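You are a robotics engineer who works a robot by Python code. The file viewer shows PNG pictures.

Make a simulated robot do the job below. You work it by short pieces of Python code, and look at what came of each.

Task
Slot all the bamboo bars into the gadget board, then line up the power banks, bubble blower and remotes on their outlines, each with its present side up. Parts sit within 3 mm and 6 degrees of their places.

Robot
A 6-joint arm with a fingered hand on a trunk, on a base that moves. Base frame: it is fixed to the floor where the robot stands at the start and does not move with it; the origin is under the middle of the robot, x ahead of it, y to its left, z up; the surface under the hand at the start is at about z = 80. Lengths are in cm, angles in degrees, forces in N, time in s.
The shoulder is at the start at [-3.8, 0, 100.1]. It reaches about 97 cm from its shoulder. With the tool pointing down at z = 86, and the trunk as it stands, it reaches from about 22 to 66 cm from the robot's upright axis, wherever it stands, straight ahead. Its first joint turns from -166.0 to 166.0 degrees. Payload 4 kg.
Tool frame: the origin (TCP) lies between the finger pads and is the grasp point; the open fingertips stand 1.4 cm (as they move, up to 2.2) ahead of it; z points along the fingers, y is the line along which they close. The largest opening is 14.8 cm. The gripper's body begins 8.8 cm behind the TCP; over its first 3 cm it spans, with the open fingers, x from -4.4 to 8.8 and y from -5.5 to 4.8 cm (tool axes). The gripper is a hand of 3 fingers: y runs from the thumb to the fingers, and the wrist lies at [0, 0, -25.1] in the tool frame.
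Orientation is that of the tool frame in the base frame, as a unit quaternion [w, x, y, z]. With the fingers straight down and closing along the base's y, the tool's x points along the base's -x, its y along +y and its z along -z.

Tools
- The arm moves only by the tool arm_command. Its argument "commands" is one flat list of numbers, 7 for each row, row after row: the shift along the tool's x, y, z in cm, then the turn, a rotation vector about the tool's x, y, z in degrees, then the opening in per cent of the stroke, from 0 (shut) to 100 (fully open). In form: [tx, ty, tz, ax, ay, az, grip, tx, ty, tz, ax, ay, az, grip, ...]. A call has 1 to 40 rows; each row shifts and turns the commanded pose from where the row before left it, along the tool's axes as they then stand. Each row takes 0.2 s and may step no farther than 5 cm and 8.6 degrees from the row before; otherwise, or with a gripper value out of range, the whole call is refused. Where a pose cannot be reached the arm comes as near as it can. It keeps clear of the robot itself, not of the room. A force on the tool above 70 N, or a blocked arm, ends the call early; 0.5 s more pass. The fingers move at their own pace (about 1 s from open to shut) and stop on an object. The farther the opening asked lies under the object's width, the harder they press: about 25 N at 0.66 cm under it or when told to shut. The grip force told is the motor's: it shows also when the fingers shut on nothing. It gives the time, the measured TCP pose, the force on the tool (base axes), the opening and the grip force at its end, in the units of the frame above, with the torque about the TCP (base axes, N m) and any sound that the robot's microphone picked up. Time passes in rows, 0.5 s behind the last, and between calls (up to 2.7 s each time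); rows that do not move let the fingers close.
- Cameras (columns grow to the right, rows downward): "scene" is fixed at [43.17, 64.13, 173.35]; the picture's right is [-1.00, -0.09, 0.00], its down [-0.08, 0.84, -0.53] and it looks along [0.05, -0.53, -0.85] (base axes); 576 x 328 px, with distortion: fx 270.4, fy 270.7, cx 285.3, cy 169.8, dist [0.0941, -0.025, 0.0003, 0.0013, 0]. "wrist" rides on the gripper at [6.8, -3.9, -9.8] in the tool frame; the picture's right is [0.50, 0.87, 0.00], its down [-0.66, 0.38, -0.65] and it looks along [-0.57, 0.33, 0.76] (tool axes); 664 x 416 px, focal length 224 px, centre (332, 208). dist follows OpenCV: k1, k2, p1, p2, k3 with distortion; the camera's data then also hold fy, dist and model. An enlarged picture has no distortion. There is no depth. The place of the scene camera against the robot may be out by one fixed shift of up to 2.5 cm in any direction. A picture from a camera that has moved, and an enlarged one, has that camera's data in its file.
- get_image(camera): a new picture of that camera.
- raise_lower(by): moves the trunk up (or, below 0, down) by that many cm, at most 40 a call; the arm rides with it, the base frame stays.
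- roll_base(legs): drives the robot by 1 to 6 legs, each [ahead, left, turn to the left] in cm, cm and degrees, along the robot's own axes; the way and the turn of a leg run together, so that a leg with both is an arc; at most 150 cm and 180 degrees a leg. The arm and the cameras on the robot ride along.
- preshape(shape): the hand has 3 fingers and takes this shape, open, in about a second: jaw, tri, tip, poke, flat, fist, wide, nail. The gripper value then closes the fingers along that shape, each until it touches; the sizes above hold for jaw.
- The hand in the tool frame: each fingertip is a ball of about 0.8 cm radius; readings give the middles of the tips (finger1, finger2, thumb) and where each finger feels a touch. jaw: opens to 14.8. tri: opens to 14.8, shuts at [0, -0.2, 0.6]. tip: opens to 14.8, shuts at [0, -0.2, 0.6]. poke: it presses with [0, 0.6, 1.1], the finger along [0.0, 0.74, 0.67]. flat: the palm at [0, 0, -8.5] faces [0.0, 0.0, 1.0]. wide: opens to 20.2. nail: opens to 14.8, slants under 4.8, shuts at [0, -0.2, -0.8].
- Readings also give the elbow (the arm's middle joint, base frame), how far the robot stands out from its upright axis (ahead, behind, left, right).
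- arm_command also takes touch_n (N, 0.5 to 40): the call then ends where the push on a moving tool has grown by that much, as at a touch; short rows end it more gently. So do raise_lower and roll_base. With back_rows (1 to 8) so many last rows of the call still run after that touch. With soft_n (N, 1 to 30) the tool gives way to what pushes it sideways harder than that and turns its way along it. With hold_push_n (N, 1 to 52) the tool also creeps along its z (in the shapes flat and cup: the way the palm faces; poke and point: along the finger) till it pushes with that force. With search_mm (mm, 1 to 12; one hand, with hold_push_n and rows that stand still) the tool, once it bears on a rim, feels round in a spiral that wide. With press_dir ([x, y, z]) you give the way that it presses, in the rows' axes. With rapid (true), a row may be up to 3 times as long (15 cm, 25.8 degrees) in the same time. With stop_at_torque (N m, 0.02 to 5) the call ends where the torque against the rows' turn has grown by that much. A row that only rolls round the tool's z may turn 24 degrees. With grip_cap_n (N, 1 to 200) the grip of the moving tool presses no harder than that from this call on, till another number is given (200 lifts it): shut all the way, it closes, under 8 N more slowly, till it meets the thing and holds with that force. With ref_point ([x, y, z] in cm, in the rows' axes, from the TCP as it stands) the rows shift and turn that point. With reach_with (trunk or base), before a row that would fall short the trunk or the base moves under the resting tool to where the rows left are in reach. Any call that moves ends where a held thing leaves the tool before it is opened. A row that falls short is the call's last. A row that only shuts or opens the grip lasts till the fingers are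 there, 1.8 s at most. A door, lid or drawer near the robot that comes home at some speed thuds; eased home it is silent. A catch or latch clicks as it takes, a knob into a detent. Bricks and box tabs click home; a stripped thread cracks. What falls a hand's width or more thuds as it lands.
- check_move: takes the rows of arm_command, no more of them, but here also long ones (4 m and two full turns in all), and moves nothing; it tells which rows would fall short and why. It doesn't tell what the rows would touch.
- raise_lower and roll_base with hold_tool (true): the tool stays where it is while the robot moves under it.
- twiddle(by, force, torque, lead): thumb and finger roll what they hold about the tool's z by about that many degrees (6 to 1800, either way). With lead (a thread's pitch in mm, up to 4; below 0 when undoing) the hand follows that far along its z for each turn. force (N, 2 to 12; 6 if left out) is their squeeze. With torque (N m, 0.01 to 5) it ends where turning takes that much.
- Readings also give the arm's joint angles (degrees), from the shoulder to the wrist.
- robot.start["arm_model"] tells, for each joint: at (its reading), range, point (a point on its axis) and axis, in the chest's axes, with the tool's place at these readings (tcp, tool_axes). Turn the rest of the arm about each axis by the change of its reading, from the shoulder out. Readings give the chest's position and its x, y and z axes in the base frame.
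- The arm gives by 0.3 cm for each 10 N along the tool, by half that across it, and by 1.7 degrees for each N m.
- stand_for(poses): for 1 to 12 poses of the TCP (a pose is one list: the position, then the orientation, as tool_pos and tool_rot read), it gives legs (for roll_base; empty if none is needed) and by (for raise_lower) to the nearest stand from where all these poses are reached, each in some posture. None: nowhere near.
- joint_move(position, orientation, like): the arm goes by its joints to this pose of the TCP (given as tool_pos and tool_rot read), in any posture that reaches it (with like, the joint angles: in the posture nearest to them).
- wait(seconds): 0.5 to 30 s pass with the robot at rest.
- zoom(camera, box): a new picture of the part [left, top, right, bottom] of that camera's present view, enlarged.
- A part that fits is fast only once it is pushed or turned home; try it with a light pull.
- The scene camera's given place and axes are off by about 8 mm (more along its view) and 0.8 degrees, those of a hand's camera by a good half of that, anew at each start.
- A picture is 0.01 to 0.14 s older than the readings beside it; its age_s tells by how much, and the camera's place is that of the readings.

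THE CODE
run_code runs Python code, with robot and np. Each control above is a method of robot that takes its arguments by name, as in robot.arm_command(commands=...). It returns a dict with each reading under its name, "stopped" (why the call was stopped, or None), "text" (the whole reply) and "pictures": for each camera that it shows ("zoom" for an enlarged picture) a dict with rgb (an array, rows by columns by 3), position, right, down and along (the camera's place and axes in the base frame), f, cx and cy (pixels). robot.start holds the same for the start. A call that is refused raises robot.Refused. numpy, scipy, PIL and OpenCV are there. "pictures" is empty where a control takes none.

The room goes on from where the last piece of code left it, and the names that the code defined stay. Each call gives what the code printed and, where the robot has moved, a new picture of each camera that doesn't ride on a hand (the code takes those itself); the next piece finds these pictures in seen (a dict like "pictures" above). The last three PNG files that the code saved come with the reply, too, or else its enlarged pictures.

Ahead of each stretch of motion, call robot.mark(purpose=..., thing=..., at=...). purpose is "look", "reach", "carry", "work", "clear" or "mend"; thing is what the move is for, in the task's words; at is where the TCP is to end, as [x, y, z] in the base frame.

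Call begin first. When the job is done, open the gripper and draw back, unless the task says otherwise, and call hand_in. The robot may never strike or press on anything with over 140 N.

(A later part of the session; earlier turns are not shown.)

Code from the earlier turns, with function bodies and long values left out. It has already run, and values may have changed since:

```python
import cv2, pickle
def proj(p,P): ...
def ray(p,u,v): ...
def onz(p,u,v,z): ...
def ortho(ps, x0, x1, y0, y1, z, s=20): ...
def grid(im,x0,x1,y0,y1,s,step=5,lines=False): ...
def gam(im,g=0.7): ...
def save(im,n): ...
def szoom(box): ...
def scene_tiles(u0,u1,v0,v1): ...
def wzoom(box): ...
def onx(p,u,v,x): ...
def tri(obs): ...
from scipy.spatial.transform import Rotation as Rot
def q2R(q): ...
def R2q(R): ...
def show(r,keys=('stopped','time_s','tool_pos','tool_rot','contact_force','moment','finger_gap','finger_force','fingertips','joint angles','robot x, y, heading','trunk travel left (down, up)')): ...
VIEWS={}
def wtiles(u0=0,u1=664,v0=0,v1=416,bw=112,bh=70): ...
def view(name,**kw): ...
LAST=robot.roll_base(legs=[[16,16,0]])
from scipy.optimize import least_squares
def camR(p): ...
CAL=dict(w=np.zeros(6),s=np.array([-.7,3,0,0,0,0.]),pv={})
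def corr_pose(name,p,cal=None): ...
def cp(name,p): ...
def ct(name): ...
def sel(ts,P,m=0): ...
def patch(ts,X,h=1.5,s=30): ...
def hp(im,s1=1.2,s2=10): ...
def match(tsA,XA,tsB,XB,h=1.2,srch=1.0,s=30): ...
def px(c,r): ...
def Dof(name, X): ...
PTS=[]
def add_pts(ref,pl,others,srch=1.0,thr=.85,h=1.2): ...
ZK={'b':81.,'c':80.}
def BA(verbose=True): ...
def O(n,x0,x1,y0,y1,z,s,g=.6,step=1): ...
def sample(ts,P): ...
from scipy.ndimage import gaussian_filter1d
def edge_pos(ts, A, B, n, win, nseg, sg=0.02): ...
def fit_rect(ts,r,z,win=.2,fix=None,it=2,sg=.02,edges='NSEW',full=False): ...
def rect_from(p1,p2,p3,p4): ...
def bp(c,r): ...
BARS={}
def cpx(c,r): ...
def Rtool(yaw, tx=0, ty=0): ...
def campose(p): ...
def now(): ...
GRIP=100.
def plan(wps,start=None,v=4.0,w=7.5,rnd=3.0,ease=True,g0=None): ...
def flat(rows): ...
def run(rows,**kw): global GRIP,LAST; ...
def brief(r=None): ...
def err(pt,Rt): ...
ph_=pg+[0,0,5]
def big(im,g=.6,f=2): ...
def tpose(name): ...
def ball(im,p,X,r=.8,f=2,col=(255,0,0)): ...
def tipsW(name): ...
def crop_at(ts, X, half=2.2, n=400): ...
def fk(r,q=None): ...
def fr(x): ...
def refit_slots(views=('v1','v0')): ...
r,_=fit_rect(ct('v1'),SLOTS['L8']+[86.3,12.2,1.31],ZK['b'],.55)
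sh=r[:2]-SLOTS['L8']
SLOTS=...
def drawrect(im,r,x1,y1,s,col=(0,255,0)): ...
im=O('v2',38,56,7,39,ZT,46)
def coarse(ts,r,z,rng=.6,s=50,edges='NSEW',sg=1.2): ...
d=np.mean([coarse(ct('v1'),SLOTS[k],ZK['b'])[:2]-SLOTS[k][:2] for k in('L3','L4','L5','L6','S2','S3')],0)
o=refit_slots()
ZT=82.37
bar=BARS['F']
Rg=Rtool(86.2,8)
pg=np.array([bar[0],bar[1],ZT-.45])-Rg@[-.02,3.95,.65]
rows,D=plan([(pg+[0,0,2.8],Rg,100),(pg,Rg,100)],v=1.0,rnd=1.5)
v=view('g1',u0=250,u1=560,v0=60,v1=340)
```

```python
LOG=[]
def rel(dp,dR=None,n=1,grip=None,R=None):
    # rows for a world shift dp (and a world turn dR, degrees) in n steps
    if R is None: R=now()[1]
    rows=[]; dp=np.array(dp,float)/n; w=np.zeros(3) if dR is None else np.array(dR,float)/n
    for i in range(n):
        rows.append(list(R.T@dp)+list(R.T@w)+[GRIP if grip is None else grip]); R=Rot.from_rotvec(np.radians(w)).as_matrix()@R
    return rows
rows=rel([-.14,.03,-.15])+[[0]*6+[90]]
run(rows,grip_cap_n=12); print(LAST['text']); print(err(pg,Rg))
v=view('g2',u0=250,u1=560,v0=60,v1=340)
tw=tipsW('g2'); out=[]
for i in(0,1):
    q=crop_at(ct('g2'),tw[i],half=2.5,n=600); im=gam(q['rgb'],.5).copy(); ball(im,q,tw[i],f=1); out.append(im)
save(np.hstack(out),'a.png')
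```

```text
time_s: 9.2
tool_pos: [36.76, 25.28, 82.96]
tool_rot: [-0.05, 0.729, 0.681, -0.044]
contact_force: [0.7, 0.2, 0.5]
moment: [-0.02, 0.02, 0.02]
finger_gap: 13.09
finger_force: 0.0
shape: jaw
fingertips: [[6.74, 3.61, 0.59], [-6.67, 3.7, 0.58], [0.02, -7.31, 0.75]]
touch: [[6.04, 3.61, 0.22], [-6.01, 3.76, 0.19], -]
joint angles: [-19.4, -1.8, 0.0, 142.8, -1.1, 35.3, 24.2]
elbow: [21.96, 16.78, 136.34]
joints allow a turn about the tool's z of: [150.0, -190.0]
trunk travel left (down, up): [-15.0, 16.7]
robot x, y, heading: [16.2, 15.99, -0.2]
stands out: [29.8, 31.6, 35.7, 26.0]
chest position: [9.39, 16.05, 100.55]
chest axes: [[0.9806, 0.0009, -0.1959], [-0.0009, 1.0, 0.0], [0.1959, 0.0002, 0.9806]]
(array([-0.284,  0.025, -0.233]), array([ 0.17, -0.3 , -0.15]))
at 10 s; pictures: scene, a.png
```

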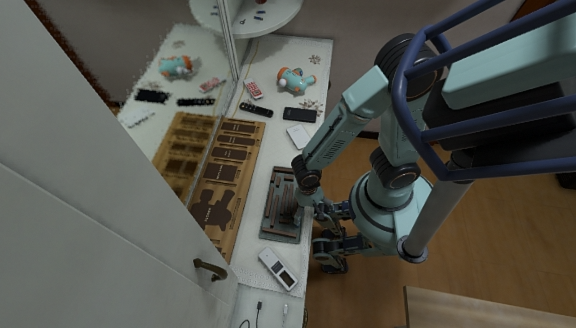

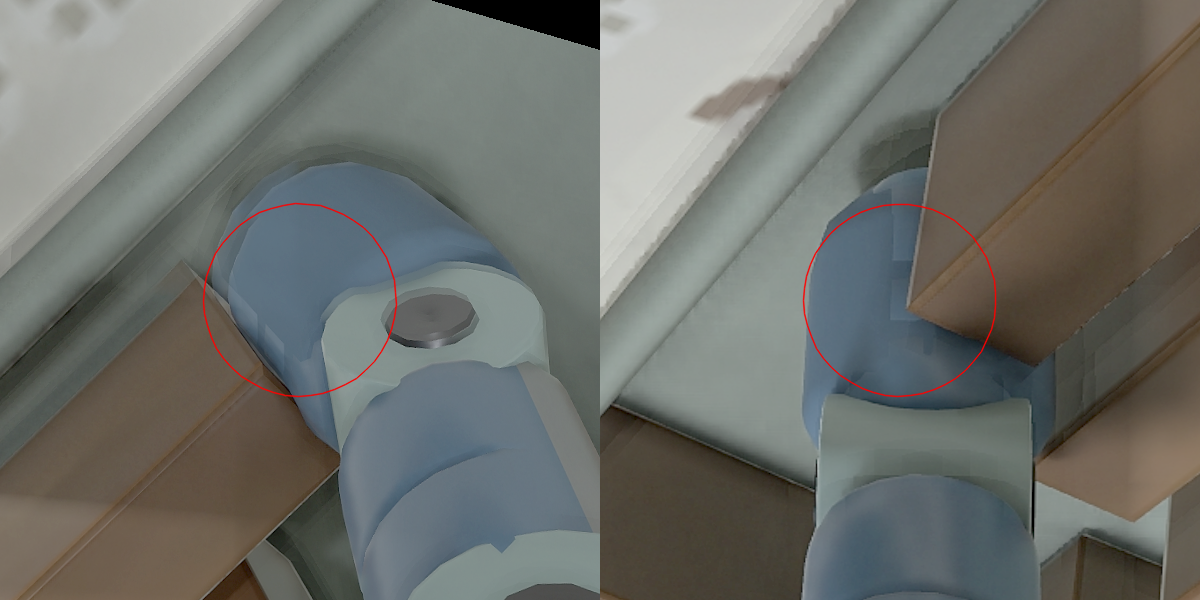

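```python
print(err(pg,Rg))
for n in('v0','v1','v2','g1','g2'):
    p,R=campose(VIEWS[n]['full']); r=VIEWS[n]['r']; print(n,(p-r['tool_pos']).round(2),np.degrees(Rot.from_matrix(R@q2R(r['tool_rot']).T).as_rotvec()).round(2),(fk(r)[0]-p).round(2))
v=view('g3',u0=280,u1=500,v0=90,v1=310)
def box_edges(c,R,dims):
    E=[]; h=np.array(dims)/2
    for ax in range(3):
        o=[i for i in range(3) if i!=ax]
        for s1 in(-1,1):
            for s2 in(-1,1):
                a=np.zeros(3); a[o[0]]=s1*h[o[0]]; a[o[1]]=s2*h[o[1]]; b=a.copy(); a[ax]=-h[ax]; b[ax]=h[ax]
                n1=np.zeros(3); n1[o[0]]=s1; n2=np.zeros(3); n2[o[1]]=s2
                E.append((c+R@a,c+R@b,R@n1,R@n2,ax,s1,s2))
    return E
def drawbox(im,q,c,R,dims,col=(0,255,0)):
    for a,b,n1,n2,*_ in box_edges(c,R,dims):
        d=q['position']-a
        if d@n1>0 or d@n2>0:
            uv,_=proj(q,np.array([a,b])); cv2.polylines(im,[np.round((uv-.5)*16).astype(np.int32)],False,col,1,cv2.LINE_AA,4)
def Rz(a): return Rot.from_euler('z',a,degrees=True).as_matrix()
HB=2.2
c=np.array([bar[0],bar[1],ZT-HB/2])
q=crop_at(ct('g3'),c+[0,2,0],half=6,n=1100); im=gam(q['rgb'],.5).copy(); drawbox(im,q,c,Rz(bar[2]),(12.05,1.2,HB)); save(im,'a.png')
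```

```text
(array([-0.244,  0.027, -0.237]), array([ 0.18, -0.26, -0.17]))
v0 [-0.02  0.06  0.  ] [0.09 0.17 0.07] [-0.09  0.01  0.02]
v1 [-0.07  0.07 -0.05] [ 0.14  0.17 -0.03] [ 0.11 -0.16 -0.09]
v2 [ 0.03  0.06 -0.07] [-0.17  0.12 -0.08] [-0.05 -0.09 -0.12]
g1 [ 0.12 -0.03  0.05] [-0.03  0.01  0.15] [-0.12 -0.09 -0.19]
g2 [ 0.07  0.17 -0.08] [-0.03  0.09 -0.04] [ 0.02 -0.03  0.01]
at 10 s; pictures: a.png
```

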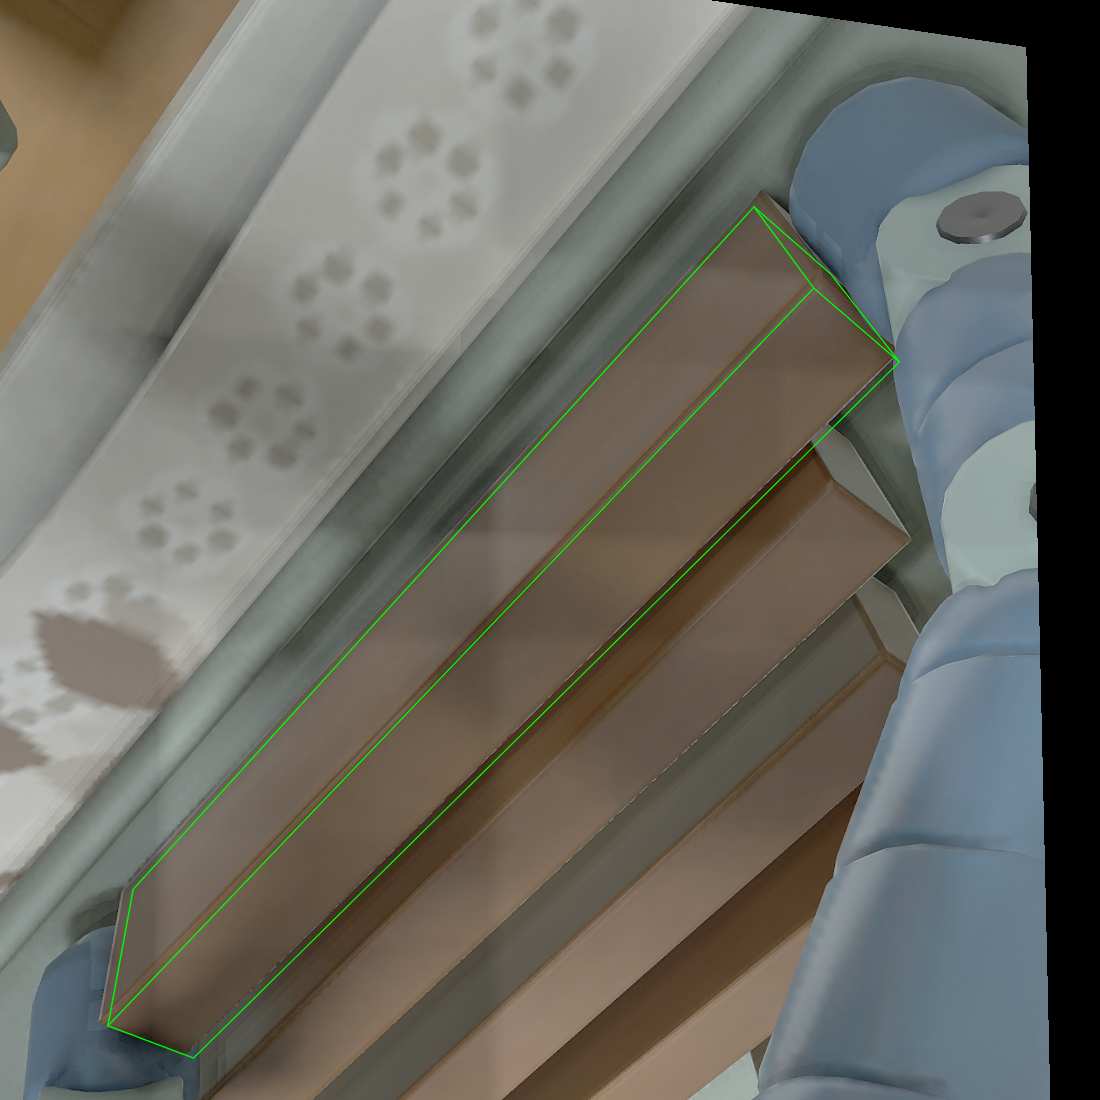

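```python
def localize(name,pl,refs,srch=.5,thr=.8,h=1.0,verbose=True,it=2):
    CAL['pv'].setdefault(name,np.zeros(6))
    RT={n:ct(n) for n in refs}
    for k_ in range(it):
        ts=ct(name); ob=[]
        for X in pl:
            best=[]
            for n in refs:
                Y,sc=match(RT[n],X,ts,X,h=h,srch=srch if k_==0 else .2)
                if Y is not None and sc>thr: best.append((sc,Y))
            if best: ob.append((np.array(X),Dof(name,max(best,key=lambda t:t[0])[1])))
        if len(ob)<2: print('too few',len(ob)); return None
        Xs=np.array([o[0] for o in ob]); ds=np.array([list(o[1])+[1] for o in ob])
        def f(e):
            cal=dict(CAL); cal['pv']={name:e}; C,R=corr_pose(name,VIEWS[name]['full'],cal); d=ds@R.T; Y=C+d*((Xs[:,2]-C[2])/d[:,2])[:,None]
            r=((Y-Xs)[:,:2]/.012).ravel(); r=np.sign(r)*np.sqrt(8*(np.sqrt(1+r*r/4)-1))
            return np.r_[r,e[:3]/.07,e[3:]/.1]
        s=least_squares(f,CAL['pv'][name]); CAL['pv'][name]=s.x
    if verbose: print(name,'n',len(ob),'corr',s.x.round(3),'rms',(np.std(s.fun[:-6])*.012).round(3))
    return s.x
LACE=[[37.9+(y-25)*.02,y,ZK['c']] for y in(25,27,29,31,33,35)]+[[38.5,21.3,ZK['c']],[37.3,20.3,ZK['c']],[37.8,22.6,ZK['c']]]+[[36.0+(y-15)*.02,y,ZK['c']] for y in(16,13,10,7)]
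for n in('g1','g2','g3'):
    localize(n,LACE,['v2','s0']); p,R=tpose(n); print((p-pg).round(3),np.degrees(Rot.from_matrix(R@Rg.T).as_rotvec()).round(2))
p,R=tpose('v2'); print((p-ph_).round(3),np.degrees(Rot.from_matrix(R@Rg.T).as_rotvec()).round(2))
def fit_box(ts,c,R,dims,win=.15,it=3,free=(0,1,2,3,4,5),mask=None,prior=None,dimfree=(),verbose=True,ch=.035):
    # c,R: box pose in the world; silhouette edges by gradient, inner edges by the orange bevel
    c=np.array(c,float); R=R.copy(); dims=np.array(dims,float); C=ts[0]['position']
    ts=sel(ts,[c+R@[a*dims[0]/2,0,b*dims[2]/2] for a in np.linspace(-1,1,5) for b in(-1,1)],60)
    for k_ in range(it):
        ob=[]
        for a,b,n1,n2,ax,s1,s2 in box_edges(c,R,dims):
            d=C-(a+b)/2; v1,v2=d@n1/np.linalg.norm(d),d@n2/np.linalg.norm(d)
            if v1<=0 and v2<=0: continue
            inner=v1>0 and v2>0
            if inner and min(v1,v2)<.15: continue
            if (not inner) and abs(min(v1,v2))<.03: continue
            L=np.linalg.norm(b-a); e=(b-a)/L; ns=max(2,int(L*1.5)); 
            for j in range(ns):
                t0,t1=.12+(L-.24)*j/ns,.12+(L-.24)*(j+1)/ns; m=a+e*(t0+t1)/2
                if mask is not None and not mask(m): continue
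                nn=np.cross(e,m-C); nn/=np.linalg.norm(nn)
                if nn@(m-c-e*((m-c)@e))<0: nn=-nn
                o=np.arange(-win-.06,win+.06,.004); P=a+e*np.linspace(t0,t1,12)[:,None,None]+nn*o[None,:,None]
                I,ok=sample(ts,P)
                if not ok.all(): continue
                I=np.log(I+8).mean(0)
                if inner:
                    y=I[:,0]-I[:,2]; G=gaussian_filter1d(y,4)-gaussian_filter1d(y,16); G*=8
                else: G=np.linalg.norm(gaussian_filter1d(I,3,axis=0,order=1),axis=1)/.004/8
                G[np.abs(o)>win]=0; jj=G.argmax()
                if G[jj]<.1: continue
                dr=m+nn*o[jj]-C; ob.append((ax,s1,s2,dr/np.linalg.norm(dr),min(G[jj],.6)/.6,inner,nn))
        def pose(x): return c+R@x[:3],R@Rot.from_rotvec(np.radians(x[3:6])).as_matrix(),dims+x[6:9]
        def res(x):
            cc,RR,dd=pose(x); E={(t[4],t[5],t[6]):t for t in box_edges(cc,RR,dd)}; r=[]
            for ax,s1,s2,dr,w,inner,nn in ob:
                a,b,n1,n2=E[(ax,s1,s2)][:4]; n=np.cross(b-a,dr); n/=np.linalg.norm(n); n*=np.sign(n@nn)
                if inner: r.append(n@(a-ch/2*(n1+n2)-C))
                else: r.append(max(n@(a-ch*n1-C),n@(a-ch*n2-C)))
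            return np.array(r)
        w=np.array([o[4] for o in ob]); fr_=list(free)+[6+i for i in dimfree]
        def f(y):
            x=np.zeros(9); x[fr_]=y; r=res(x)/.008*np.sqrt(w); r=np.sign(r)*np.sqrt(4*np.log1p(r*r/4))
            return np.r_[r,x[:3]/.3,x[3:6]/np.array(prior if prior is not None else [3,3,3]),x[6:]/.3]
        s=least_squares(f,np.zeros(len(fr_))); x=np.zeros(9); x[fr_]=s.x; r=res(x); c,R,dims=pose(x); win=max(.05,win*.6)
    info={}
    for o,ri in zip(ob,r): info.setdefault((o[0],o[1],o[2]),[]).append(abs(ri)<.015)
    if verbose: print('edges',{k:'%d/%d'%(sum(v),len(v)) for k,v in info.items()})
    return c,R,dims
for n in('v2','g1','g3'):
    cc,RR,dd=fit_box(ct(n),[bar[0]-.03,bar[1],ZT-HB/2],Rz(bar[2]),(12.05,1.2,HB),free=(0,1,2,5),dimfree=(0,2))
    print(n,cc.round(3),Rot.from_matrix(RR).as_euler('ZYX',degrees=True).round(2),dd.round(3))
```

```text
g1 n 9 corr [-0.111  0.044 -0.147  0.078  0.057 -0.069] rms 0.004
[ 0.009  0.02  -0.033] [ 0.17 -0.23 -0.1 ]
g2 n 7 corr [ 0.02   0.076 -0.038 -0.044  0.01   0.062] rms 0.006
[-0.251  0.095 -0.267] [ 0.13 -0.28 -0.09]
g3 n 4 corr [ 0.024  0.063 -0.035  0.027 -0.007  0.046] rms 0.004
[-0.213  0.096 -0.275] [ 0.21 -0.26 -0.12]
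[-0.079 -0.048 -0.101] [0.05 0.17 0.17]
edges {(0, -1, 1): '16/17', (0, 1, -1): '10/17', (0, 1, 1): '15/17', (1, -1, 1): '2/2', (1, 1, -1): '2/2', (2, -1, 1): '1/2', (2, 1, -1): '2/2'}
v2 [40.857 25.279 81.82 ] [86.14  0.    0.  ] [11.87   1.2    1.821]
edges {(0, -1, 1): '10/17', (0, 1, -1): '8/17', (0, 1, 1): '15/17', (1, -1, 1): '2/2', (1, 1, -1): '2/2', (2, -1, 1): '2/2', (2, 1, -1): '2/2'}
g1 [40.679 25.495 82.099] [86.18  0.    0.  ] [11.547  1.2    1.744]
edges {(0, -1, 1): '17/17', (0, 1, -1): '12/17', (0, 1, 1): '17/17', (1, -1, 1): '2/2', (1, 1, -1): '0/2', (2, -1, 1): '3/3', (2, 1, -1): '2/3'}
g3 [40.637 25.524 81.728] [85.97  0.    0.  ] [11.675  1.2    2.054]
at 10 s; pictures: none, as the robot has not moved
```

```python
def fit_box(ts,c,R,dims,win=.15,it=3,free=(0,1,2,3,4,5),mask=None,prior=None,ppos=None,dimfree=(),verbose=True,ch=.035):
    c=np.array(c,float); R=R.copy(); dims=np.array(dims,float); C=ts[0]['position']; c_in=c.copy(); R_in=R.copy()
    ts=sel(ts,[c+R@[a*dims[0]/2,0,b*dims[2]/2] for a in np.linspace(-1,1,5) for b in(-1,1)],60)
    for k_ in range(it):
        ob=[]
        for a,b,n1,n2,ax,s1,s2 in box_edges(c,R,dims):
            d=C-(a+b)/2; v1,v2=d@n1/np.linalg.norm(d),d@n2/np.linalg.norm(d)
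            if v1<=0 and v2<=0: continue
            inner=v1>0 and v2>0
            if inner and min(v1,v2)<.15: continue
            L=np.linalg.norm(b-a); e=(b-a)/L; ns=max(3,int(L*1.5))
            for j in range(ns):
                t0,t1=.12+(L-.24)*j/ns,.12+(L-.24)*(j+1)/ns; m=a+e*(t0+t1)/2
                if mask is not None and not mask(m): continue
                nn=np.cross(e,m-C); nn/=np.linalg.norm(nn)
                if nn@(n1+n2)<0: nn=-nn
                o=np.arange(-win-.06,win+.06,.004); P=a+e*np.linspace(t0,t1,12)[:,None,None]+nn*o[None,:,None]
                I,ok=sample(ts,P)
                if not ok.all(): continue
                I=np.log(I+8).mean(0)
                if inner:
                    y=I[:,0]-I[:,2]; G=gaussian_filter1d(y,4)-gaussian_filter1d(y,16); G*=8
                else: G=np.linalg.norm(gaussian_filter1d(I,3,axis=0,order=1),axis=1)/.004/8
                G[np.abs(o)>win]=0; jj=G.argmax()
                if G[jj]<.1: continue
                dr=m+nn*o[jj]-C; ob.append((ax,s1,s2,dr/np.linalg.norm(dr),min(G[jj],.6)/.6,inner,nn))
        def pose(x): return c+R@x[:3],R@Rot.from_rotvec(np.radians(x[3:6])).as_matrix(),dims+x[6:9]
        def res(x):
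            cc,RR,dd=pose(x); E={(t[4],t[5],t[6]):t for t in box_edges(cc,RR,dd)}; r=[]; sc=np.linalg.norm(c-C)/np.linalg.norm(cc-C)
            for ax,s1,s2,dr,w,inner,nn in ob:
                a,b,n1,n2=E[(ax,s1,s2)][:4]; n=np.cross(b-a,dr); n/=np.linalg.norm(n); n*=np.sign(n@nn)
                if inner: r.append(n@(a-ch/2*(n1+n2)-C))
                else: r.append(max(n@(a-ch*n1-C),n@(a-ch*n2-C)))
            return np.array(r)*sc
        w=np.array([o[4] for o in ob]); fr_=list(free)+[6+i for i in dimfree]
        def f(y):
            x=np.zeros(9); x[fr_]=y; r=res(x)/.008*np.sqrt(w); r=np.sign(r)*np.sqrt(4*np.log1p(r*r/4)); cc,RR,dd=pose(x)
            return np.r_[r,R_in.T@(cc-c_in)/np.array(ppos if ppos is not None else [.3,.3,.3]),np.degrees(Rot.from_matrix(R_in.T@RR).as_rotvec())/np.array(prior if prior is not None else [3,3,3]),x[6:]/.3]
        s=least_squares(f,np.zeros(len(fr_))); x=np.zeros(9); x[fr_]=s.x; r=res(x); c,R,dims=pose(x); win=max(.05,win*.6)
    info={}
    for o,ri in zip(ob,r): info.setdefault((o[0],o[1],o[2]),[]).append(abs(ri)<.015)
    if verbose: print('edges',{k:'%d/%d'%(sum(v),len(v)) for k,v in info.items()})
    return c,R,dims
for n in('v2','g1','g3'):
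    cc,RR,dd=fit_box(ct(n),[bar[0]-.03,bar[1],ZT-HB/2],Rz(bar[2]),(12.05,1.2,HB),free=(0,1,2,5),dimfree=(2,))
    print(n,cc.round(3),Rot.from_matrix(RR).as_euler('ZYX',degrees=True).round(2),dd.round(3),'top',cc[2]+dd[2]/2)
for k in('G','H','s2','s5'):
  for n in('v2','v0','v1'):
    b_=BARS[k]; c2,R2,d2=fit_box(ct(n),[b_[0],b_[1],ZT-HB/2],Rz(b_[2]),(b_[3],1.2,HB),free=(0,1,2,5),dimfree=(2,),verbose=False)
    print(k,n,c2.round(3),Rot.from_matrix(R2).as_euler('ZYX',degrees=True).round(2),d2.round(3),'top',(c2[2]+d2[2]/2).round(2))
im=gam(q['rgb'],.5).copy(); q=crop_at(ct('g3'),c+[0,2,0],half=6,n=1100); im=gam(q['rgb'],.5).copy(); drawbox(im,q,cc,RR,dd); save(im,'a.png')
p,R=tpose('g3'); print('bar in tool',R.T@(cc+[0,0,dd[2]/2]-p)); print('contacts in bar',[RR.T@(p+R@np.array(t)-cc) for t in LAST['touch'][:2]] if 'touch' in LAST else LAST.keys())
```

```text
edges {(0, -1, 1): '18/18', (0, 1, -1): '11/18', (0, 1, 1): '14/18', (1, -1, 1): '3/3', (1, 1, -1): '3/3', (2, -1, 1): '3/3', (2, 1, -1): '3/3'}
v2 [40.934 25.171 81.573] [86.16  0.    0.  ] [12.05   1.2    1.875] top 82.51020185221871
edges {(0, -1, 1): '8/18', (0, 1, -1): '8/18', (0, 1, 1): '17/18', (1, -1, 1): '1/3', (1, 1, -1): '3/3', (2, -1, 1): '3/3', (2, 1, -1): '1/3'}
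g1 [40.886 25.192 81.627] [86.13  0.    0.  ] [12.05   1.2    1.823] top 82.53875022908329
edges {(0, -1, 1): '4/18', (0, 1, -1): '12/18', (0, 1, 1): '16/18', (1, -1, 1): '0/3', (1, 1, -1): '1/3', (2, -1, 1): '3/3', (2, 1, -1): '1/3'}
g3 [40.791 25.315 81.387] [85.97  0.    0.  ] [12.05   1.2    2.142] top 82.45805343569452
G v2 [48.189 35.523 81.432] [-6.84  0.    0.  ] [12.05   1.2    2.095] top 82.48
G v0 [48.237 35.495 81.353] [-6.86  0.    0.  ] [12.05   1.2    2.102] top 82.4
G v1 [48.363 35.779 80.941] [-6.9  0.   0. ] [12.05   1.2    2.144] top 82.01
H v2 [46.698 10.214 81.375] [-3.12  0.    0.  ] [12.05   1.2    2.113] top 82.43
H v0 [46.667 10.083 81.452] [-3.3  0.   0. ] [12.05   1.2    2.088] top 82.5
H v1 [46.735 10.126 81.157] [-3.1  0.   0. ] [12.05  1.2   1.82] top 82.07
s2 v2 [46.561 13.733 81.438] [-2.16  0.    0.  ] [3.8   1.2   2.193] top 82.53
s2 v0 [46.456 13.332 81.728] [-1.99  0.    0.  ] [3.8  1.2  2.07] top 82.76
s2 v1 [46.628 13.537 81.468] [-2.35  0.    0.  ] [3.8   1.2   2.172] top 82.55
s5 v2 [50.44  15.626 81.528] [84.8  0.   0. ] [3.8   1.2   2.144] top 82.6
s5 v0 [50.451 15.195 81.651] [84.9  0.   0. ] [3.8   1.2   2.088] top 82.7
s5 v1 [50.599 15.347 81.613] [84.98  0.    0.  ] [3.8  1.2  2.11] top 82.67
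bar in tool [ 0.0573794   3.91820408 -0.14866929]
contacts in bar [array([5.98316354, 0.36653945, 0.7710346 ]), array([-6.06646612,  0.19083465,  0.7329182 ])]
at 10 s; pictures: a.png
```

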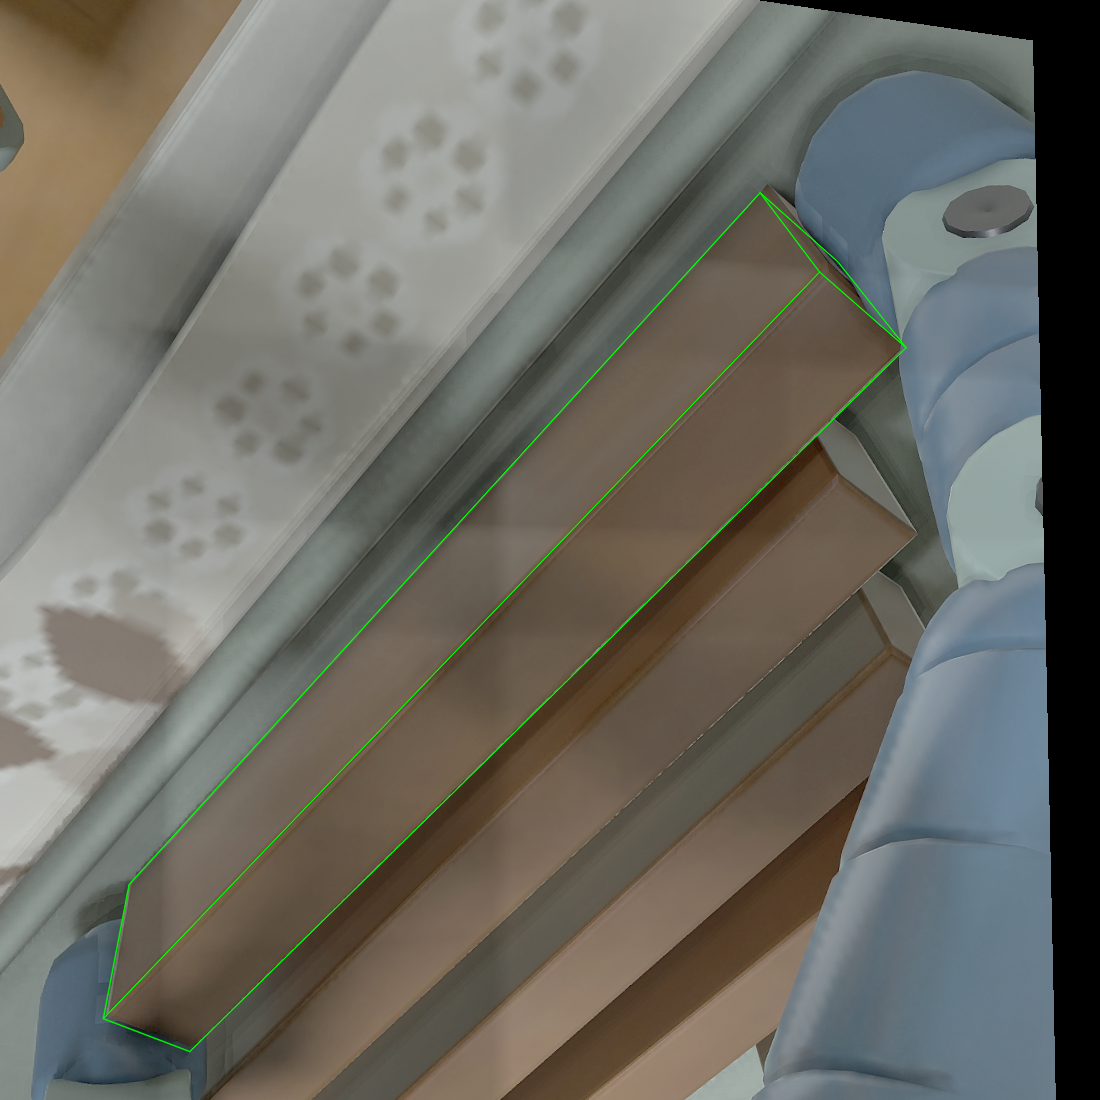

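```python
HB=2.1; ZT=82.42; ZB=ZK['b']
p,R=tpose('g3'); HOLD=(R.T@(np.array([40.80,25.29,ZT-HB/2])-p),R.T@Rz(86.0),np.array([12.08,1.2,HB]))
def tool_for(c,Rb,hold=None):
    hold=hold or HOLD; Rt=Rb@hold[1].T; return np.array(c)-Rt@hold[0],Rt
sl=SLOTS['L4']; pt,Rt=tool_for([sl[0],sl[1],ZB+HB/2+.9],Rz(sl[2]+180))
robot.mark(purpose='carry',thing='long bamboo bar',at=(pt-[0,0,1.6]).round(1).tolist())
rows,D=plan([(p+[0,0,4.5],R,90,1.5),(pt+[0,0,2.5],Rt,90),(pt,Rt,90,1.5)],start=(p,R),rnd=2)
print(len(rows),robot.check_move(commands=flat(rows))['text'])
run(rows); brief()
v=view('h1')
save(big(v['full']['rgb']),'a.png')
```

```text
18 every row is in reach
fingertips at the last pose, as now bent (base frame): [[64.6, 8.2, 83.8], [77.9, 7.2, 83.9], [70.6, -3.7, 85.3]]
t 13.6 stop None p [70.97  3.86 84.75] F [-0.8, 0.1, -0.3] M [0.0, -0.02, -0.01] gap 13.34 ff 0.0 tips [[6.66, 3.72, 0.56], [-6.54, 3.75, 0.45], [-0.03, -7.52, 0.57]] {'touch': [[5.99, 3.86, 0.22], [-6.0, 3.66, 0.24], None]}
at 14 s; pictures: scene, a.png
```

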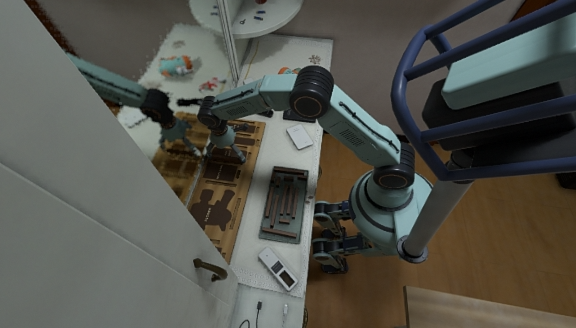

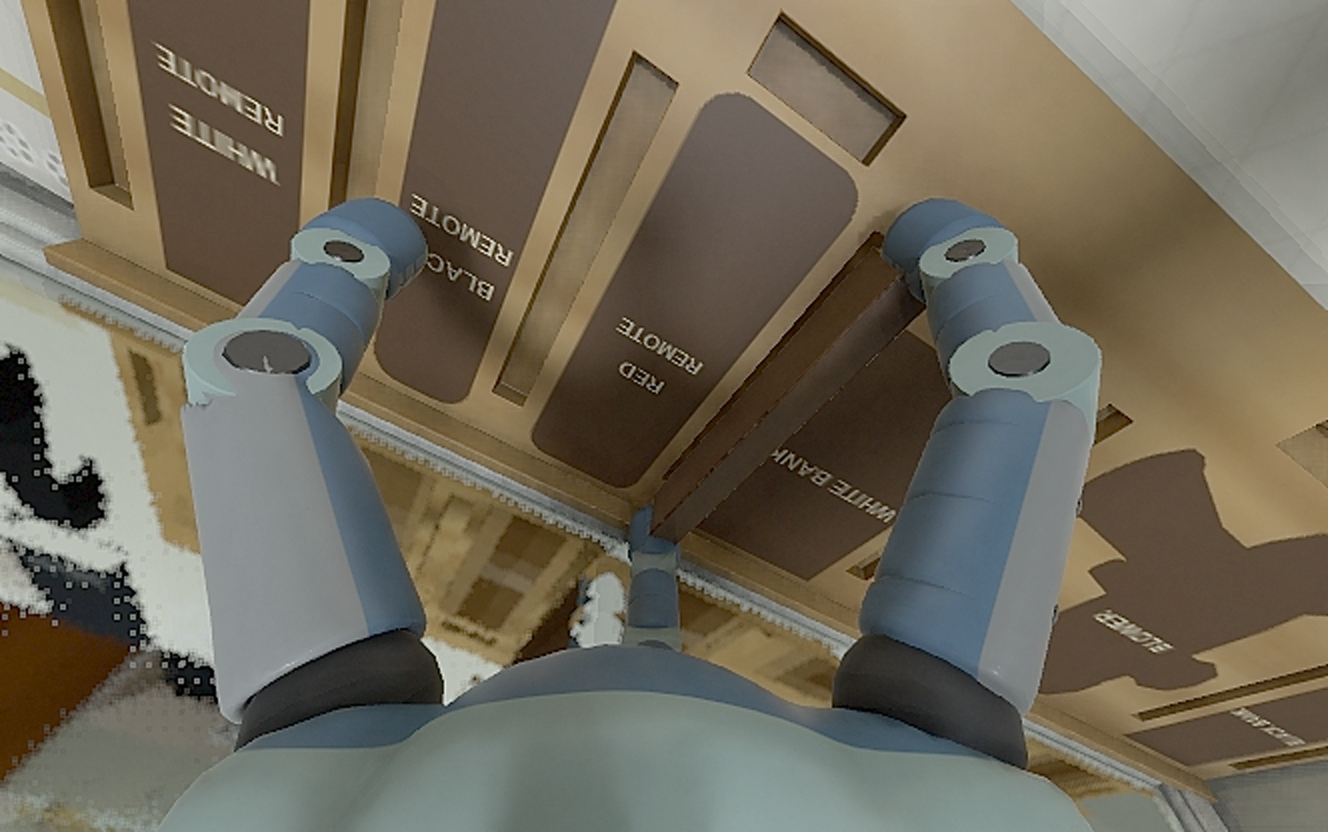

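```python
BP=[p_[1].copy() for p_ in PTS if p_[0]=='b']
def bxy(u,v):
    a=np.radians(-3.66); return SLOTS['L4'][:2]+u*np.array([np.cos(a),np.sin(a)])+v*np.array([-np.sin(a),np.cos(a)])
BP+=[np.r_[xy,ZB] for xy in[(72.3,-3.4),(70.9,-3.5),(77.9,-1.6),(77.7,-4.2),(62.4,-1.5),(62.2,-4),(77.6,-8.4),(71.5,-9.2),(70.1,-9.3),(69.5,9.7)]]
def near(name,L,d=17):
    ts=ct(name); C=ts[0]['position']; f=cp(name,VIEWS[name]['full']); out=[]
    for X in L:
        uv,z=proj(f,X)
        if z>0 and 10<uv[0]<654 and 10<uv[1]<400 and np.linalg.norm(np.array(X)-C)<d+13: out.append(X)
    return out
localize('h1',near('h1',BP),['v1','v0','s0'],thr=.85,h=.9)
p,R=tpose('h1'); print('track',(p-pt).round(3),np.degrees(Rot.from_matrix(R@Rt.T).as_rotvec()).round(2))
cc,RR,dd=fit_box(ct('h1'),p+R@HOLD[0],R@HOLD[1],HOLD[2],dimfree=())
print('in hand',(R.T@(cc-p)-HOLD[0]).round(3),np.degrees(Rot.from_matrix((R@HOLD[1]).T@RR).as_rotvec()).round(2))
def slot_err(cc,RR,sl,H=None):
    H=H or HB; Rs=Rz(sl[2]); 
    if RR[:,0]@Rs[:,0]<0: RR=RR@Rz(180)
    bot=cc-RR[:,2]*H/2
    return Rs.T@(bot-np.r_[sl[:2],ZB]),np.degrees(Rot.from_matrix(Rs.T@RR).as_rotvec())
print('bottom vs slot',[a.round(3) for a in slot_err(cc,RR,sl)])
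q=crop_at(ct('h1'),cc+RR[:,0]*1.5,half=6.5,n=1100); im=gam(q['rgb'],.45).copy(); im0=im.copy(); drawbox(im,q,cc,RR,dd); drawbox(im,q,np.r_[sl[:2],ZB],Rz(sl[2]),(sl[3],sl[4],1e-4),(255,0,0)); save(im,'a.png'); save(im0,'b.png')
for k in('L3','L2','S3'): print(k,(fit_rect(ct('h1'),SLOTS[k],ZB,.12)[0]-SLOTS[k]).round(3))
```

```text
h1 n 24 corr [ 0.382  0.108 -0.169 -0.004  0.002  0.07 ] rms 0.008
track [ 0.349  0.081 -0.031] [-0.15  0.16 -0.25]
edges {(0, -1, 1): '4/18', (0, 1, -1): '1/6', (0, 1, 1): '15/18', (1, -1, 1): '2/3', (1, 1, -1): '3/3', (1, 1, 1): '1/2', (2, -1, 1): '1/2', (2, 1, -1): '1/3', (2, 1, 1): '0/1'}
in hand [ 0.046 -0.64  -0.885] [-7.91 -3.89  2.01]
bottom vs slot [array([ 0.24 , -0.273,  1.835]), array([7.757, 4.023, 1.751])]
L3 [ 0.023  0.01  -0.032  0.002  0.011]
L2 [-0.145  0.035 -0.251 -0.073 -0.026]
S3 [ 0.076 -0.004  0.11   0.012 -0.093]
at 14 s; pictures: a.png, b.png
```

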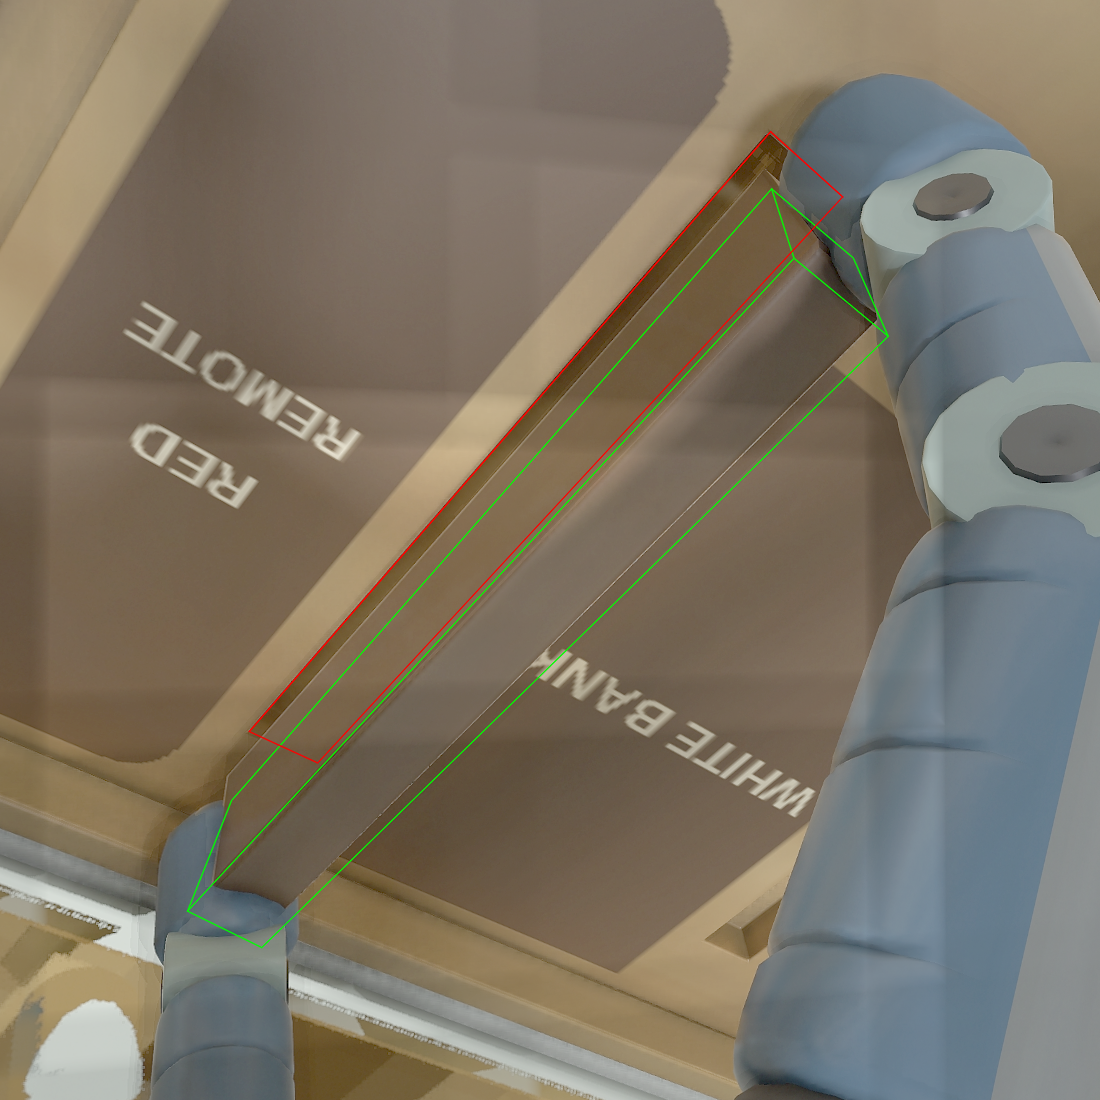

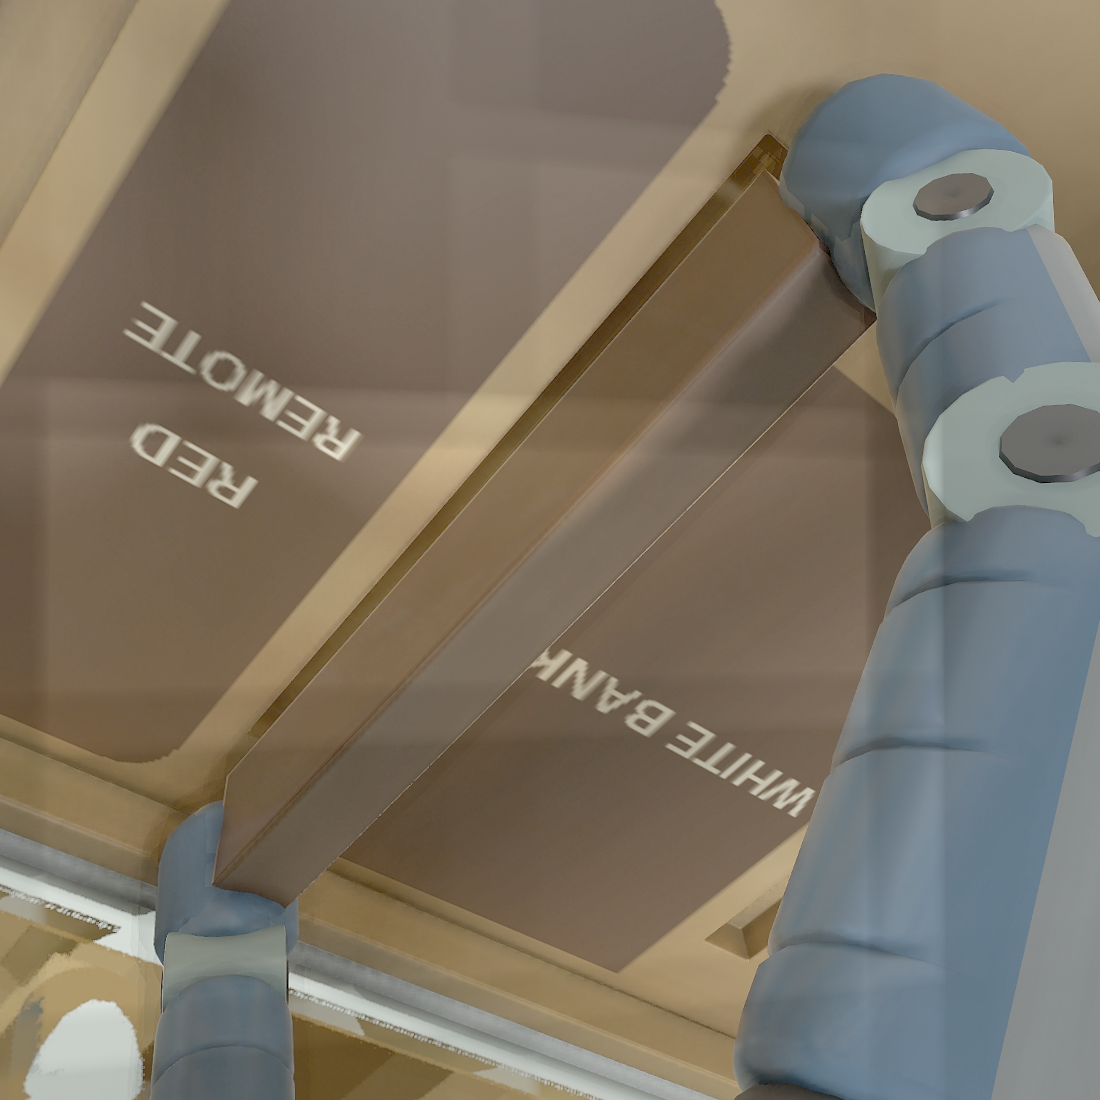

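```python
def even(v):
    F=v['full']; Fi=cv2.GaussianBlur(F['rgb'].astype(np.float32),(0,0),1.5)
    for t in v['tiles']:
        if t.get('evened'): continue
        k=t['f']/F['f']; h,w=t['rgb'].shape[:2]; sm=cv2.GaussianBlur(t['rgb'].astype(np.float32),(0,0),1.6*k)
        vv,uu=np.mgrid[12:h-12:8,12:w-12:8]; U=((uu+.5-t['cx'])/k+F['cx']-.5).astype(np.float32); V=((vv+.5-t['cy'])/k+F['cy']-.5).astype(np.float32)
        a=cv2.remap(Fi,U,V,cv2.INTER_LINEAR,borderMode=cv2.BORDER_REPLICATE); b=sm[vv,uu]; gch=np.median((a+1)/(b+1),axis=(0,1))
        t['rgb']=np.clip(t['rgb']*gch,0,255).astype(np.uint8); t['evened']=True
for n in VIEWS:
    if not n.startswith('s'): even(VIEWS[n])
def view(name,**kw):
    g=robot.get_image(camera='wrist')
    VIEWS[name]=dict(full=g['pictures']['wrist'],tiles=wtiles(**kw),r=LAST); even(VIEWS[name]); CAL['pv'].pop(name,None)
    return VIEWS[name]
def unwrap(ts,c,R,dims,s=80,m=.5):
    # picture on the plane through the bar's axis that faces the camera, for a close look along the bar
    C=ts[0]['position']; e=R[:,0]; n=np.cross(e,c-C); n/=np.linalg.norm(n)
    a=np.arange(-dims[0]/2-2,dims[0]/2+2,1/s); b=np.arange(-1.9,1.9,1/s)
    I,ok=sample(ts,c+a[None,:,None]*e+b[:,None,None]*n); N=np.cross(e,n)
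    def to(P):
        d=P-C; X=C+d*(((c-C)@N)/(d@N))[:,None]; return np.c_[((X-c)@e-a[0])*s,((X-c)@n-b[0])*s]
    return gam(I.astype(np.uint8),.45).copy(),to
def ubox(im,to,C,c,R,dims,col=(0,255,0)):
    for a,b,n1,n2,*_ in box_edges(c,R,dims):
        d=C-a
        if d@n1>0 or d@n2>0:
            L=np.linalg.norm(b-a); k=max(1,int(L/1.0))
            for j in range(k):
                P=a+(b-a)*np.array([j/k,(j+.5)/k if k>1 else 1])[:,None]; cv2.polylines(im,[np.round(to(P)*16).astype(np.int32)],False,col,1,cv2.LINE_AA,4)
ims=[]
for n in('g3','h1'):
    p,R=tpose(n); ts=ct(n); im,to=unwrap(ts,p+R@HOLD[0],R@HOLD[1],HOLD[2],s=90); ubox(im,to,ts[0]['position'],p+R@HOLD[0],R@HOLD[1],HOLD[2]); ims.append(im)
save(np.vstack(ims),'a.png')
```

```text
at 14 s; pictures: a.png
```

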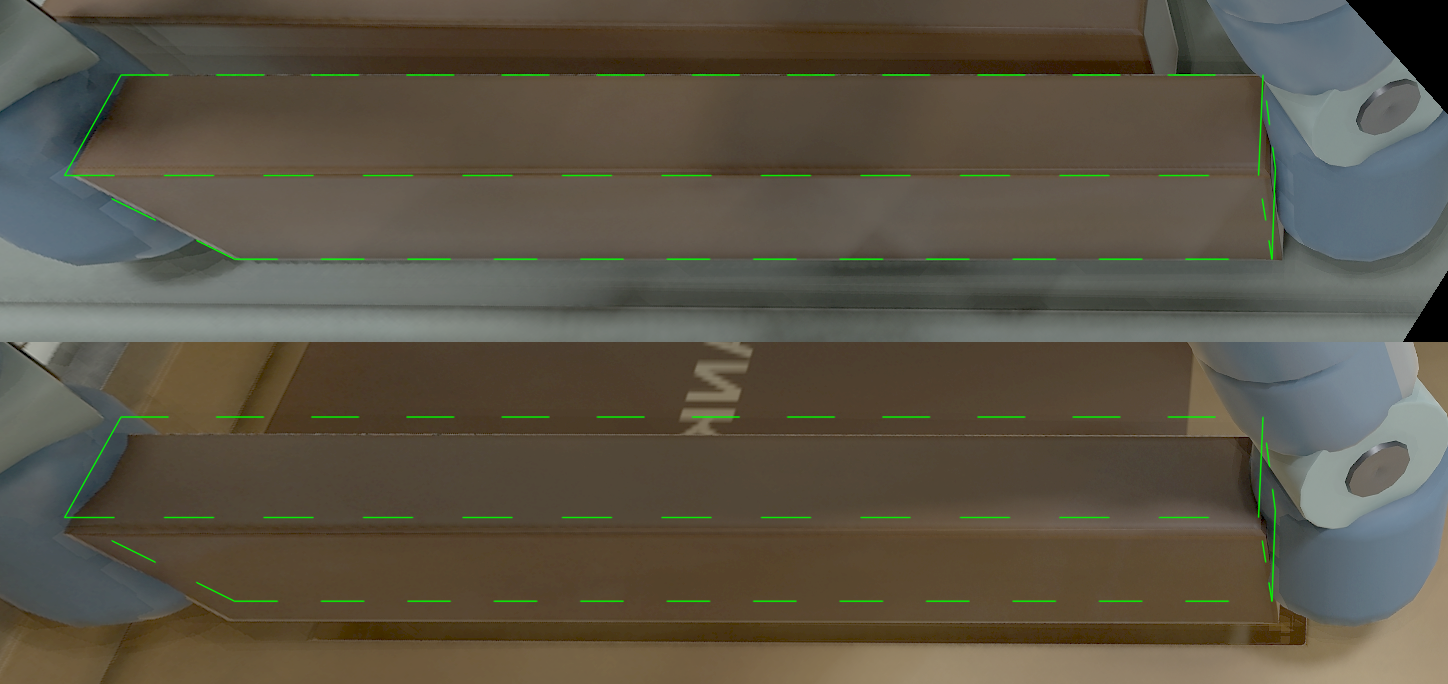

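```python
from scipy.signal import find_peaks
def fit_box(ts,c,R,dims,win=.1,it=3,free=(0,1,2,3,4,5),mask=None,prior=(3,1,2),ppos=(.3,.3,.3),dimfree=(),verbose=True,ch=.05,inner_w=.3,crs=.45):
    c=np.array(c,float); R=R.copy(); dims=np.array(dims,float); C=ts[0]['position']
    ts=sel(ts,[c+R@[a*dims[0]/2,0,b*dims[2]/2] for a in np.linspace(-1,1,5) for b in(-1,1)],60)
    def profiles(win):
        out=[]
        for a,b,n1,n2,ax,s1,s2 in box_edges(c,R,dims):
            d=C-(a+b)/2; v1,v2=d@n1/np.linalg.norm(d),d@n2/np.linalg.norm(d)
            if v1<=0 and v2<=0: continue
            inner=v1>0 and v2>0
            if inner and min(v1,v2)<.15: continue
            L=np.linalg.norm(b-a); e=(b-a)/L; ns=max(4,int(L*1.5))
            for j in range(ns):
                t0,t1=.1+(L-.2)*j/ns,.1+(L-.2)*(j+1)/ns; m=a+e*(t0+t1)/2
                if mask is not None and not mask(m,R.T@(m-c)): continue
                nn=np.cross(e,m-C); nn/=np.linalg.norm(nn)
                if nn@(n1+n2)<0: nn=-nn
                o=np.arange(-win-.08,win+.08,.004); P=a+e*np.linspace(t0,t1,12)[:,None,None]+nn*o[None,:,None]
                I,ok=sample(ts,P)
                if not ok.all(): continue
                I=np.log(I+8).mean(0)
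                if inner: y=I[:,0]-I[:,2]; G=(gaussian_filter1d(y,7)-gaussian_filter1d(y,20))*10
                else: G=np.linalg.norm(gaussian_filter1d(I,2.5,axis=0,order=1),axis=1)/.004/8
                out.append((ax,s1,s2,inner,m,nn,o,G))
        return out
    if crs:
        for axs in((0,),(1,2)):
            pr=[t for t in profiles(crs) if t[0] in axs and not t[3]]
            if axs==(0,): u=np.cross(R[:,0],c-C); u/=np.linalg.norm(u)
            else: u=R[:,0]
            ds=np.arange(-crs,crs,.01); sc=np.zeros(len(ds))
            for ax,s1,s2,inner,m,nn,o,G in pr: sc+=np.interp(ds*(u@nn)-.015,o,gaussian_filter1d(np.minimum(G,.6),6))
            if len(pr): c=c+u*ds[np.argmax(sc*(1-.15*(ds/crs)**2))]
    c_in=c.copy(); R_in=R.copy()
    for k_ in range(it):
        ob=[]
        for ax,s1,s2,inner,m,nn,o,G in profiles(win):
            G=G*(np.abs(o)<=win); pk,_=find_peaks(G)
            if not len(pk): continue
            jj=pk[G[pk].argmax()]
            if G[jj]<.1: continue
            if not inner: jj=pk[(G[pk]>.5*G[jj])&(o[pk]-o[jj]<.045)].max()
            dr=m+nn*o[jj]-C; ob.append((ax,s1,s2,dr/np.linalg.norm(dr),min(G[jj],.6)/.6*(inner_w if inner else 1),inner,nn))
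        def pose(x): return c+R@x[:3],R@Rot.from_rotvec(np.radians(x[3:6])).as_matrix(),dims+x[6:9]
        def res(x):
            cc,RR,dd=pose(x); E={(t[4],t[5],t[6]):t for t in box_edges(cc,RR,dd)}; r=[]; sc=np.linalg.norm(c-C)/np.linalg.norm(cc-C)
            for ax,s1,s2,dr,w,inner,nn in ob:
                a,b,n1,n2=E[(ax,s1,s2)][:4]; n=np.cross(b-a,dr); n/=np.linalg.norm(n); n*=np.sign(n@nn)
                if inner: r.append(n@(a-ch/2*(n1+n2)-C))
                else: r.append(max(n@(a-ch*n1-C),n@(a-ch*n2-C)))
            return np.array(r)*sc
        w=np.array([o[4] for o in ob]); fr_=list(free)+[6+i for i in dimfree]
        def f(y):
            x=np.zeros(9); x[fr_]=y; r=res(x)/.01*np.sqrt(w); r=np.sign(r)*np.sqrt(4*np.log1p(r*r/4)); cc,RR,dd=pose(x)
            return np.r_[r,R_in.T@(cc-c_in)/np.array(ppos),np.degrees(Rot.from_matrix(R_in.T@RR).as_rotvec())/np.array(prior),x[6:]/.3]
        s=least_squares(f,np.zeros(len(fr_))); x=np.zeros(9); x[fr_]=s.x; r=res(x); c,R,dims=pose(x); win=max(.05,win*.7)
    info={}
    for o,ri in zip(ob,r): info.setdefault((o[0],o[1],o[2]),[]).append(abs(ri)<.015)
    if verbose: print('edges',{k:'%d/%d'%(sum(v),len(v)) for k,v in info.items()})
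    return c,R,dims
endmask=lambda m,l: not(abs(l[0])>5.9 and l[2]>.2)
ims=[]
for n in('g3','h1'):
    p,R=tpose(n); ts=ct(n)
    cc,RR,dd=fit_box(ts,p+R@HOLD[0],R@HOLD[1],(12.05,1.2,2.1),mask=endmask)
    print(n,cc.round(3),'in hand',(R.T@(cc-p)).round(3),np.degrees(Rot.from_matrix((R@HOLD[1]).T@RR).as_rotvec()).round(2))
    im,to=unwrap(ts,cc,RR,dd,s=90); ubox(im,to,ts[0]['position'],cc,RR,dd); ims.append(im)
ubox(im,to,ts[0]['position'],np.r_[sl[:2],ZB],Rz(sl[2]),(sl[3],sl[4],1e-4),(255,0,0))
print('bottom vs slot',[a.round(3) for a in slot_err(cc,RR,sl)])
save(np.vstack(ims),'a.png')
```

```text
edges {(0, -1, 1): '18/18', (0, 1, -1): '13/18', (0, 1, 1): '16/18', (1, 1, -1): '1/4', (2, -1, 1): '2/2', (2, 1, -1): '1/2'}
g3 [40.676 25.39  81.635] in hand [0.121 3.91  0.683] [ 0.17 -1.06  0.61]
edges {(0, -1, 1): '17/18', (0, 1, -1): '18/18', (0, 1, 1): '18/18', (1, 1, -1): '2/4', (2, -1, 1): '1/2', (2, 1, -1): '0/2'}
h1 [71.516  7.415 83.544] in hand [0.057 3.556 0.552] [ 0.86 -0.18  0.22]
bottom vs slot [array([ 0.324, -0.382,  1.302]), array([-1.022,  0.337, -0.022])]
at 14 s; pictures: a.png
```

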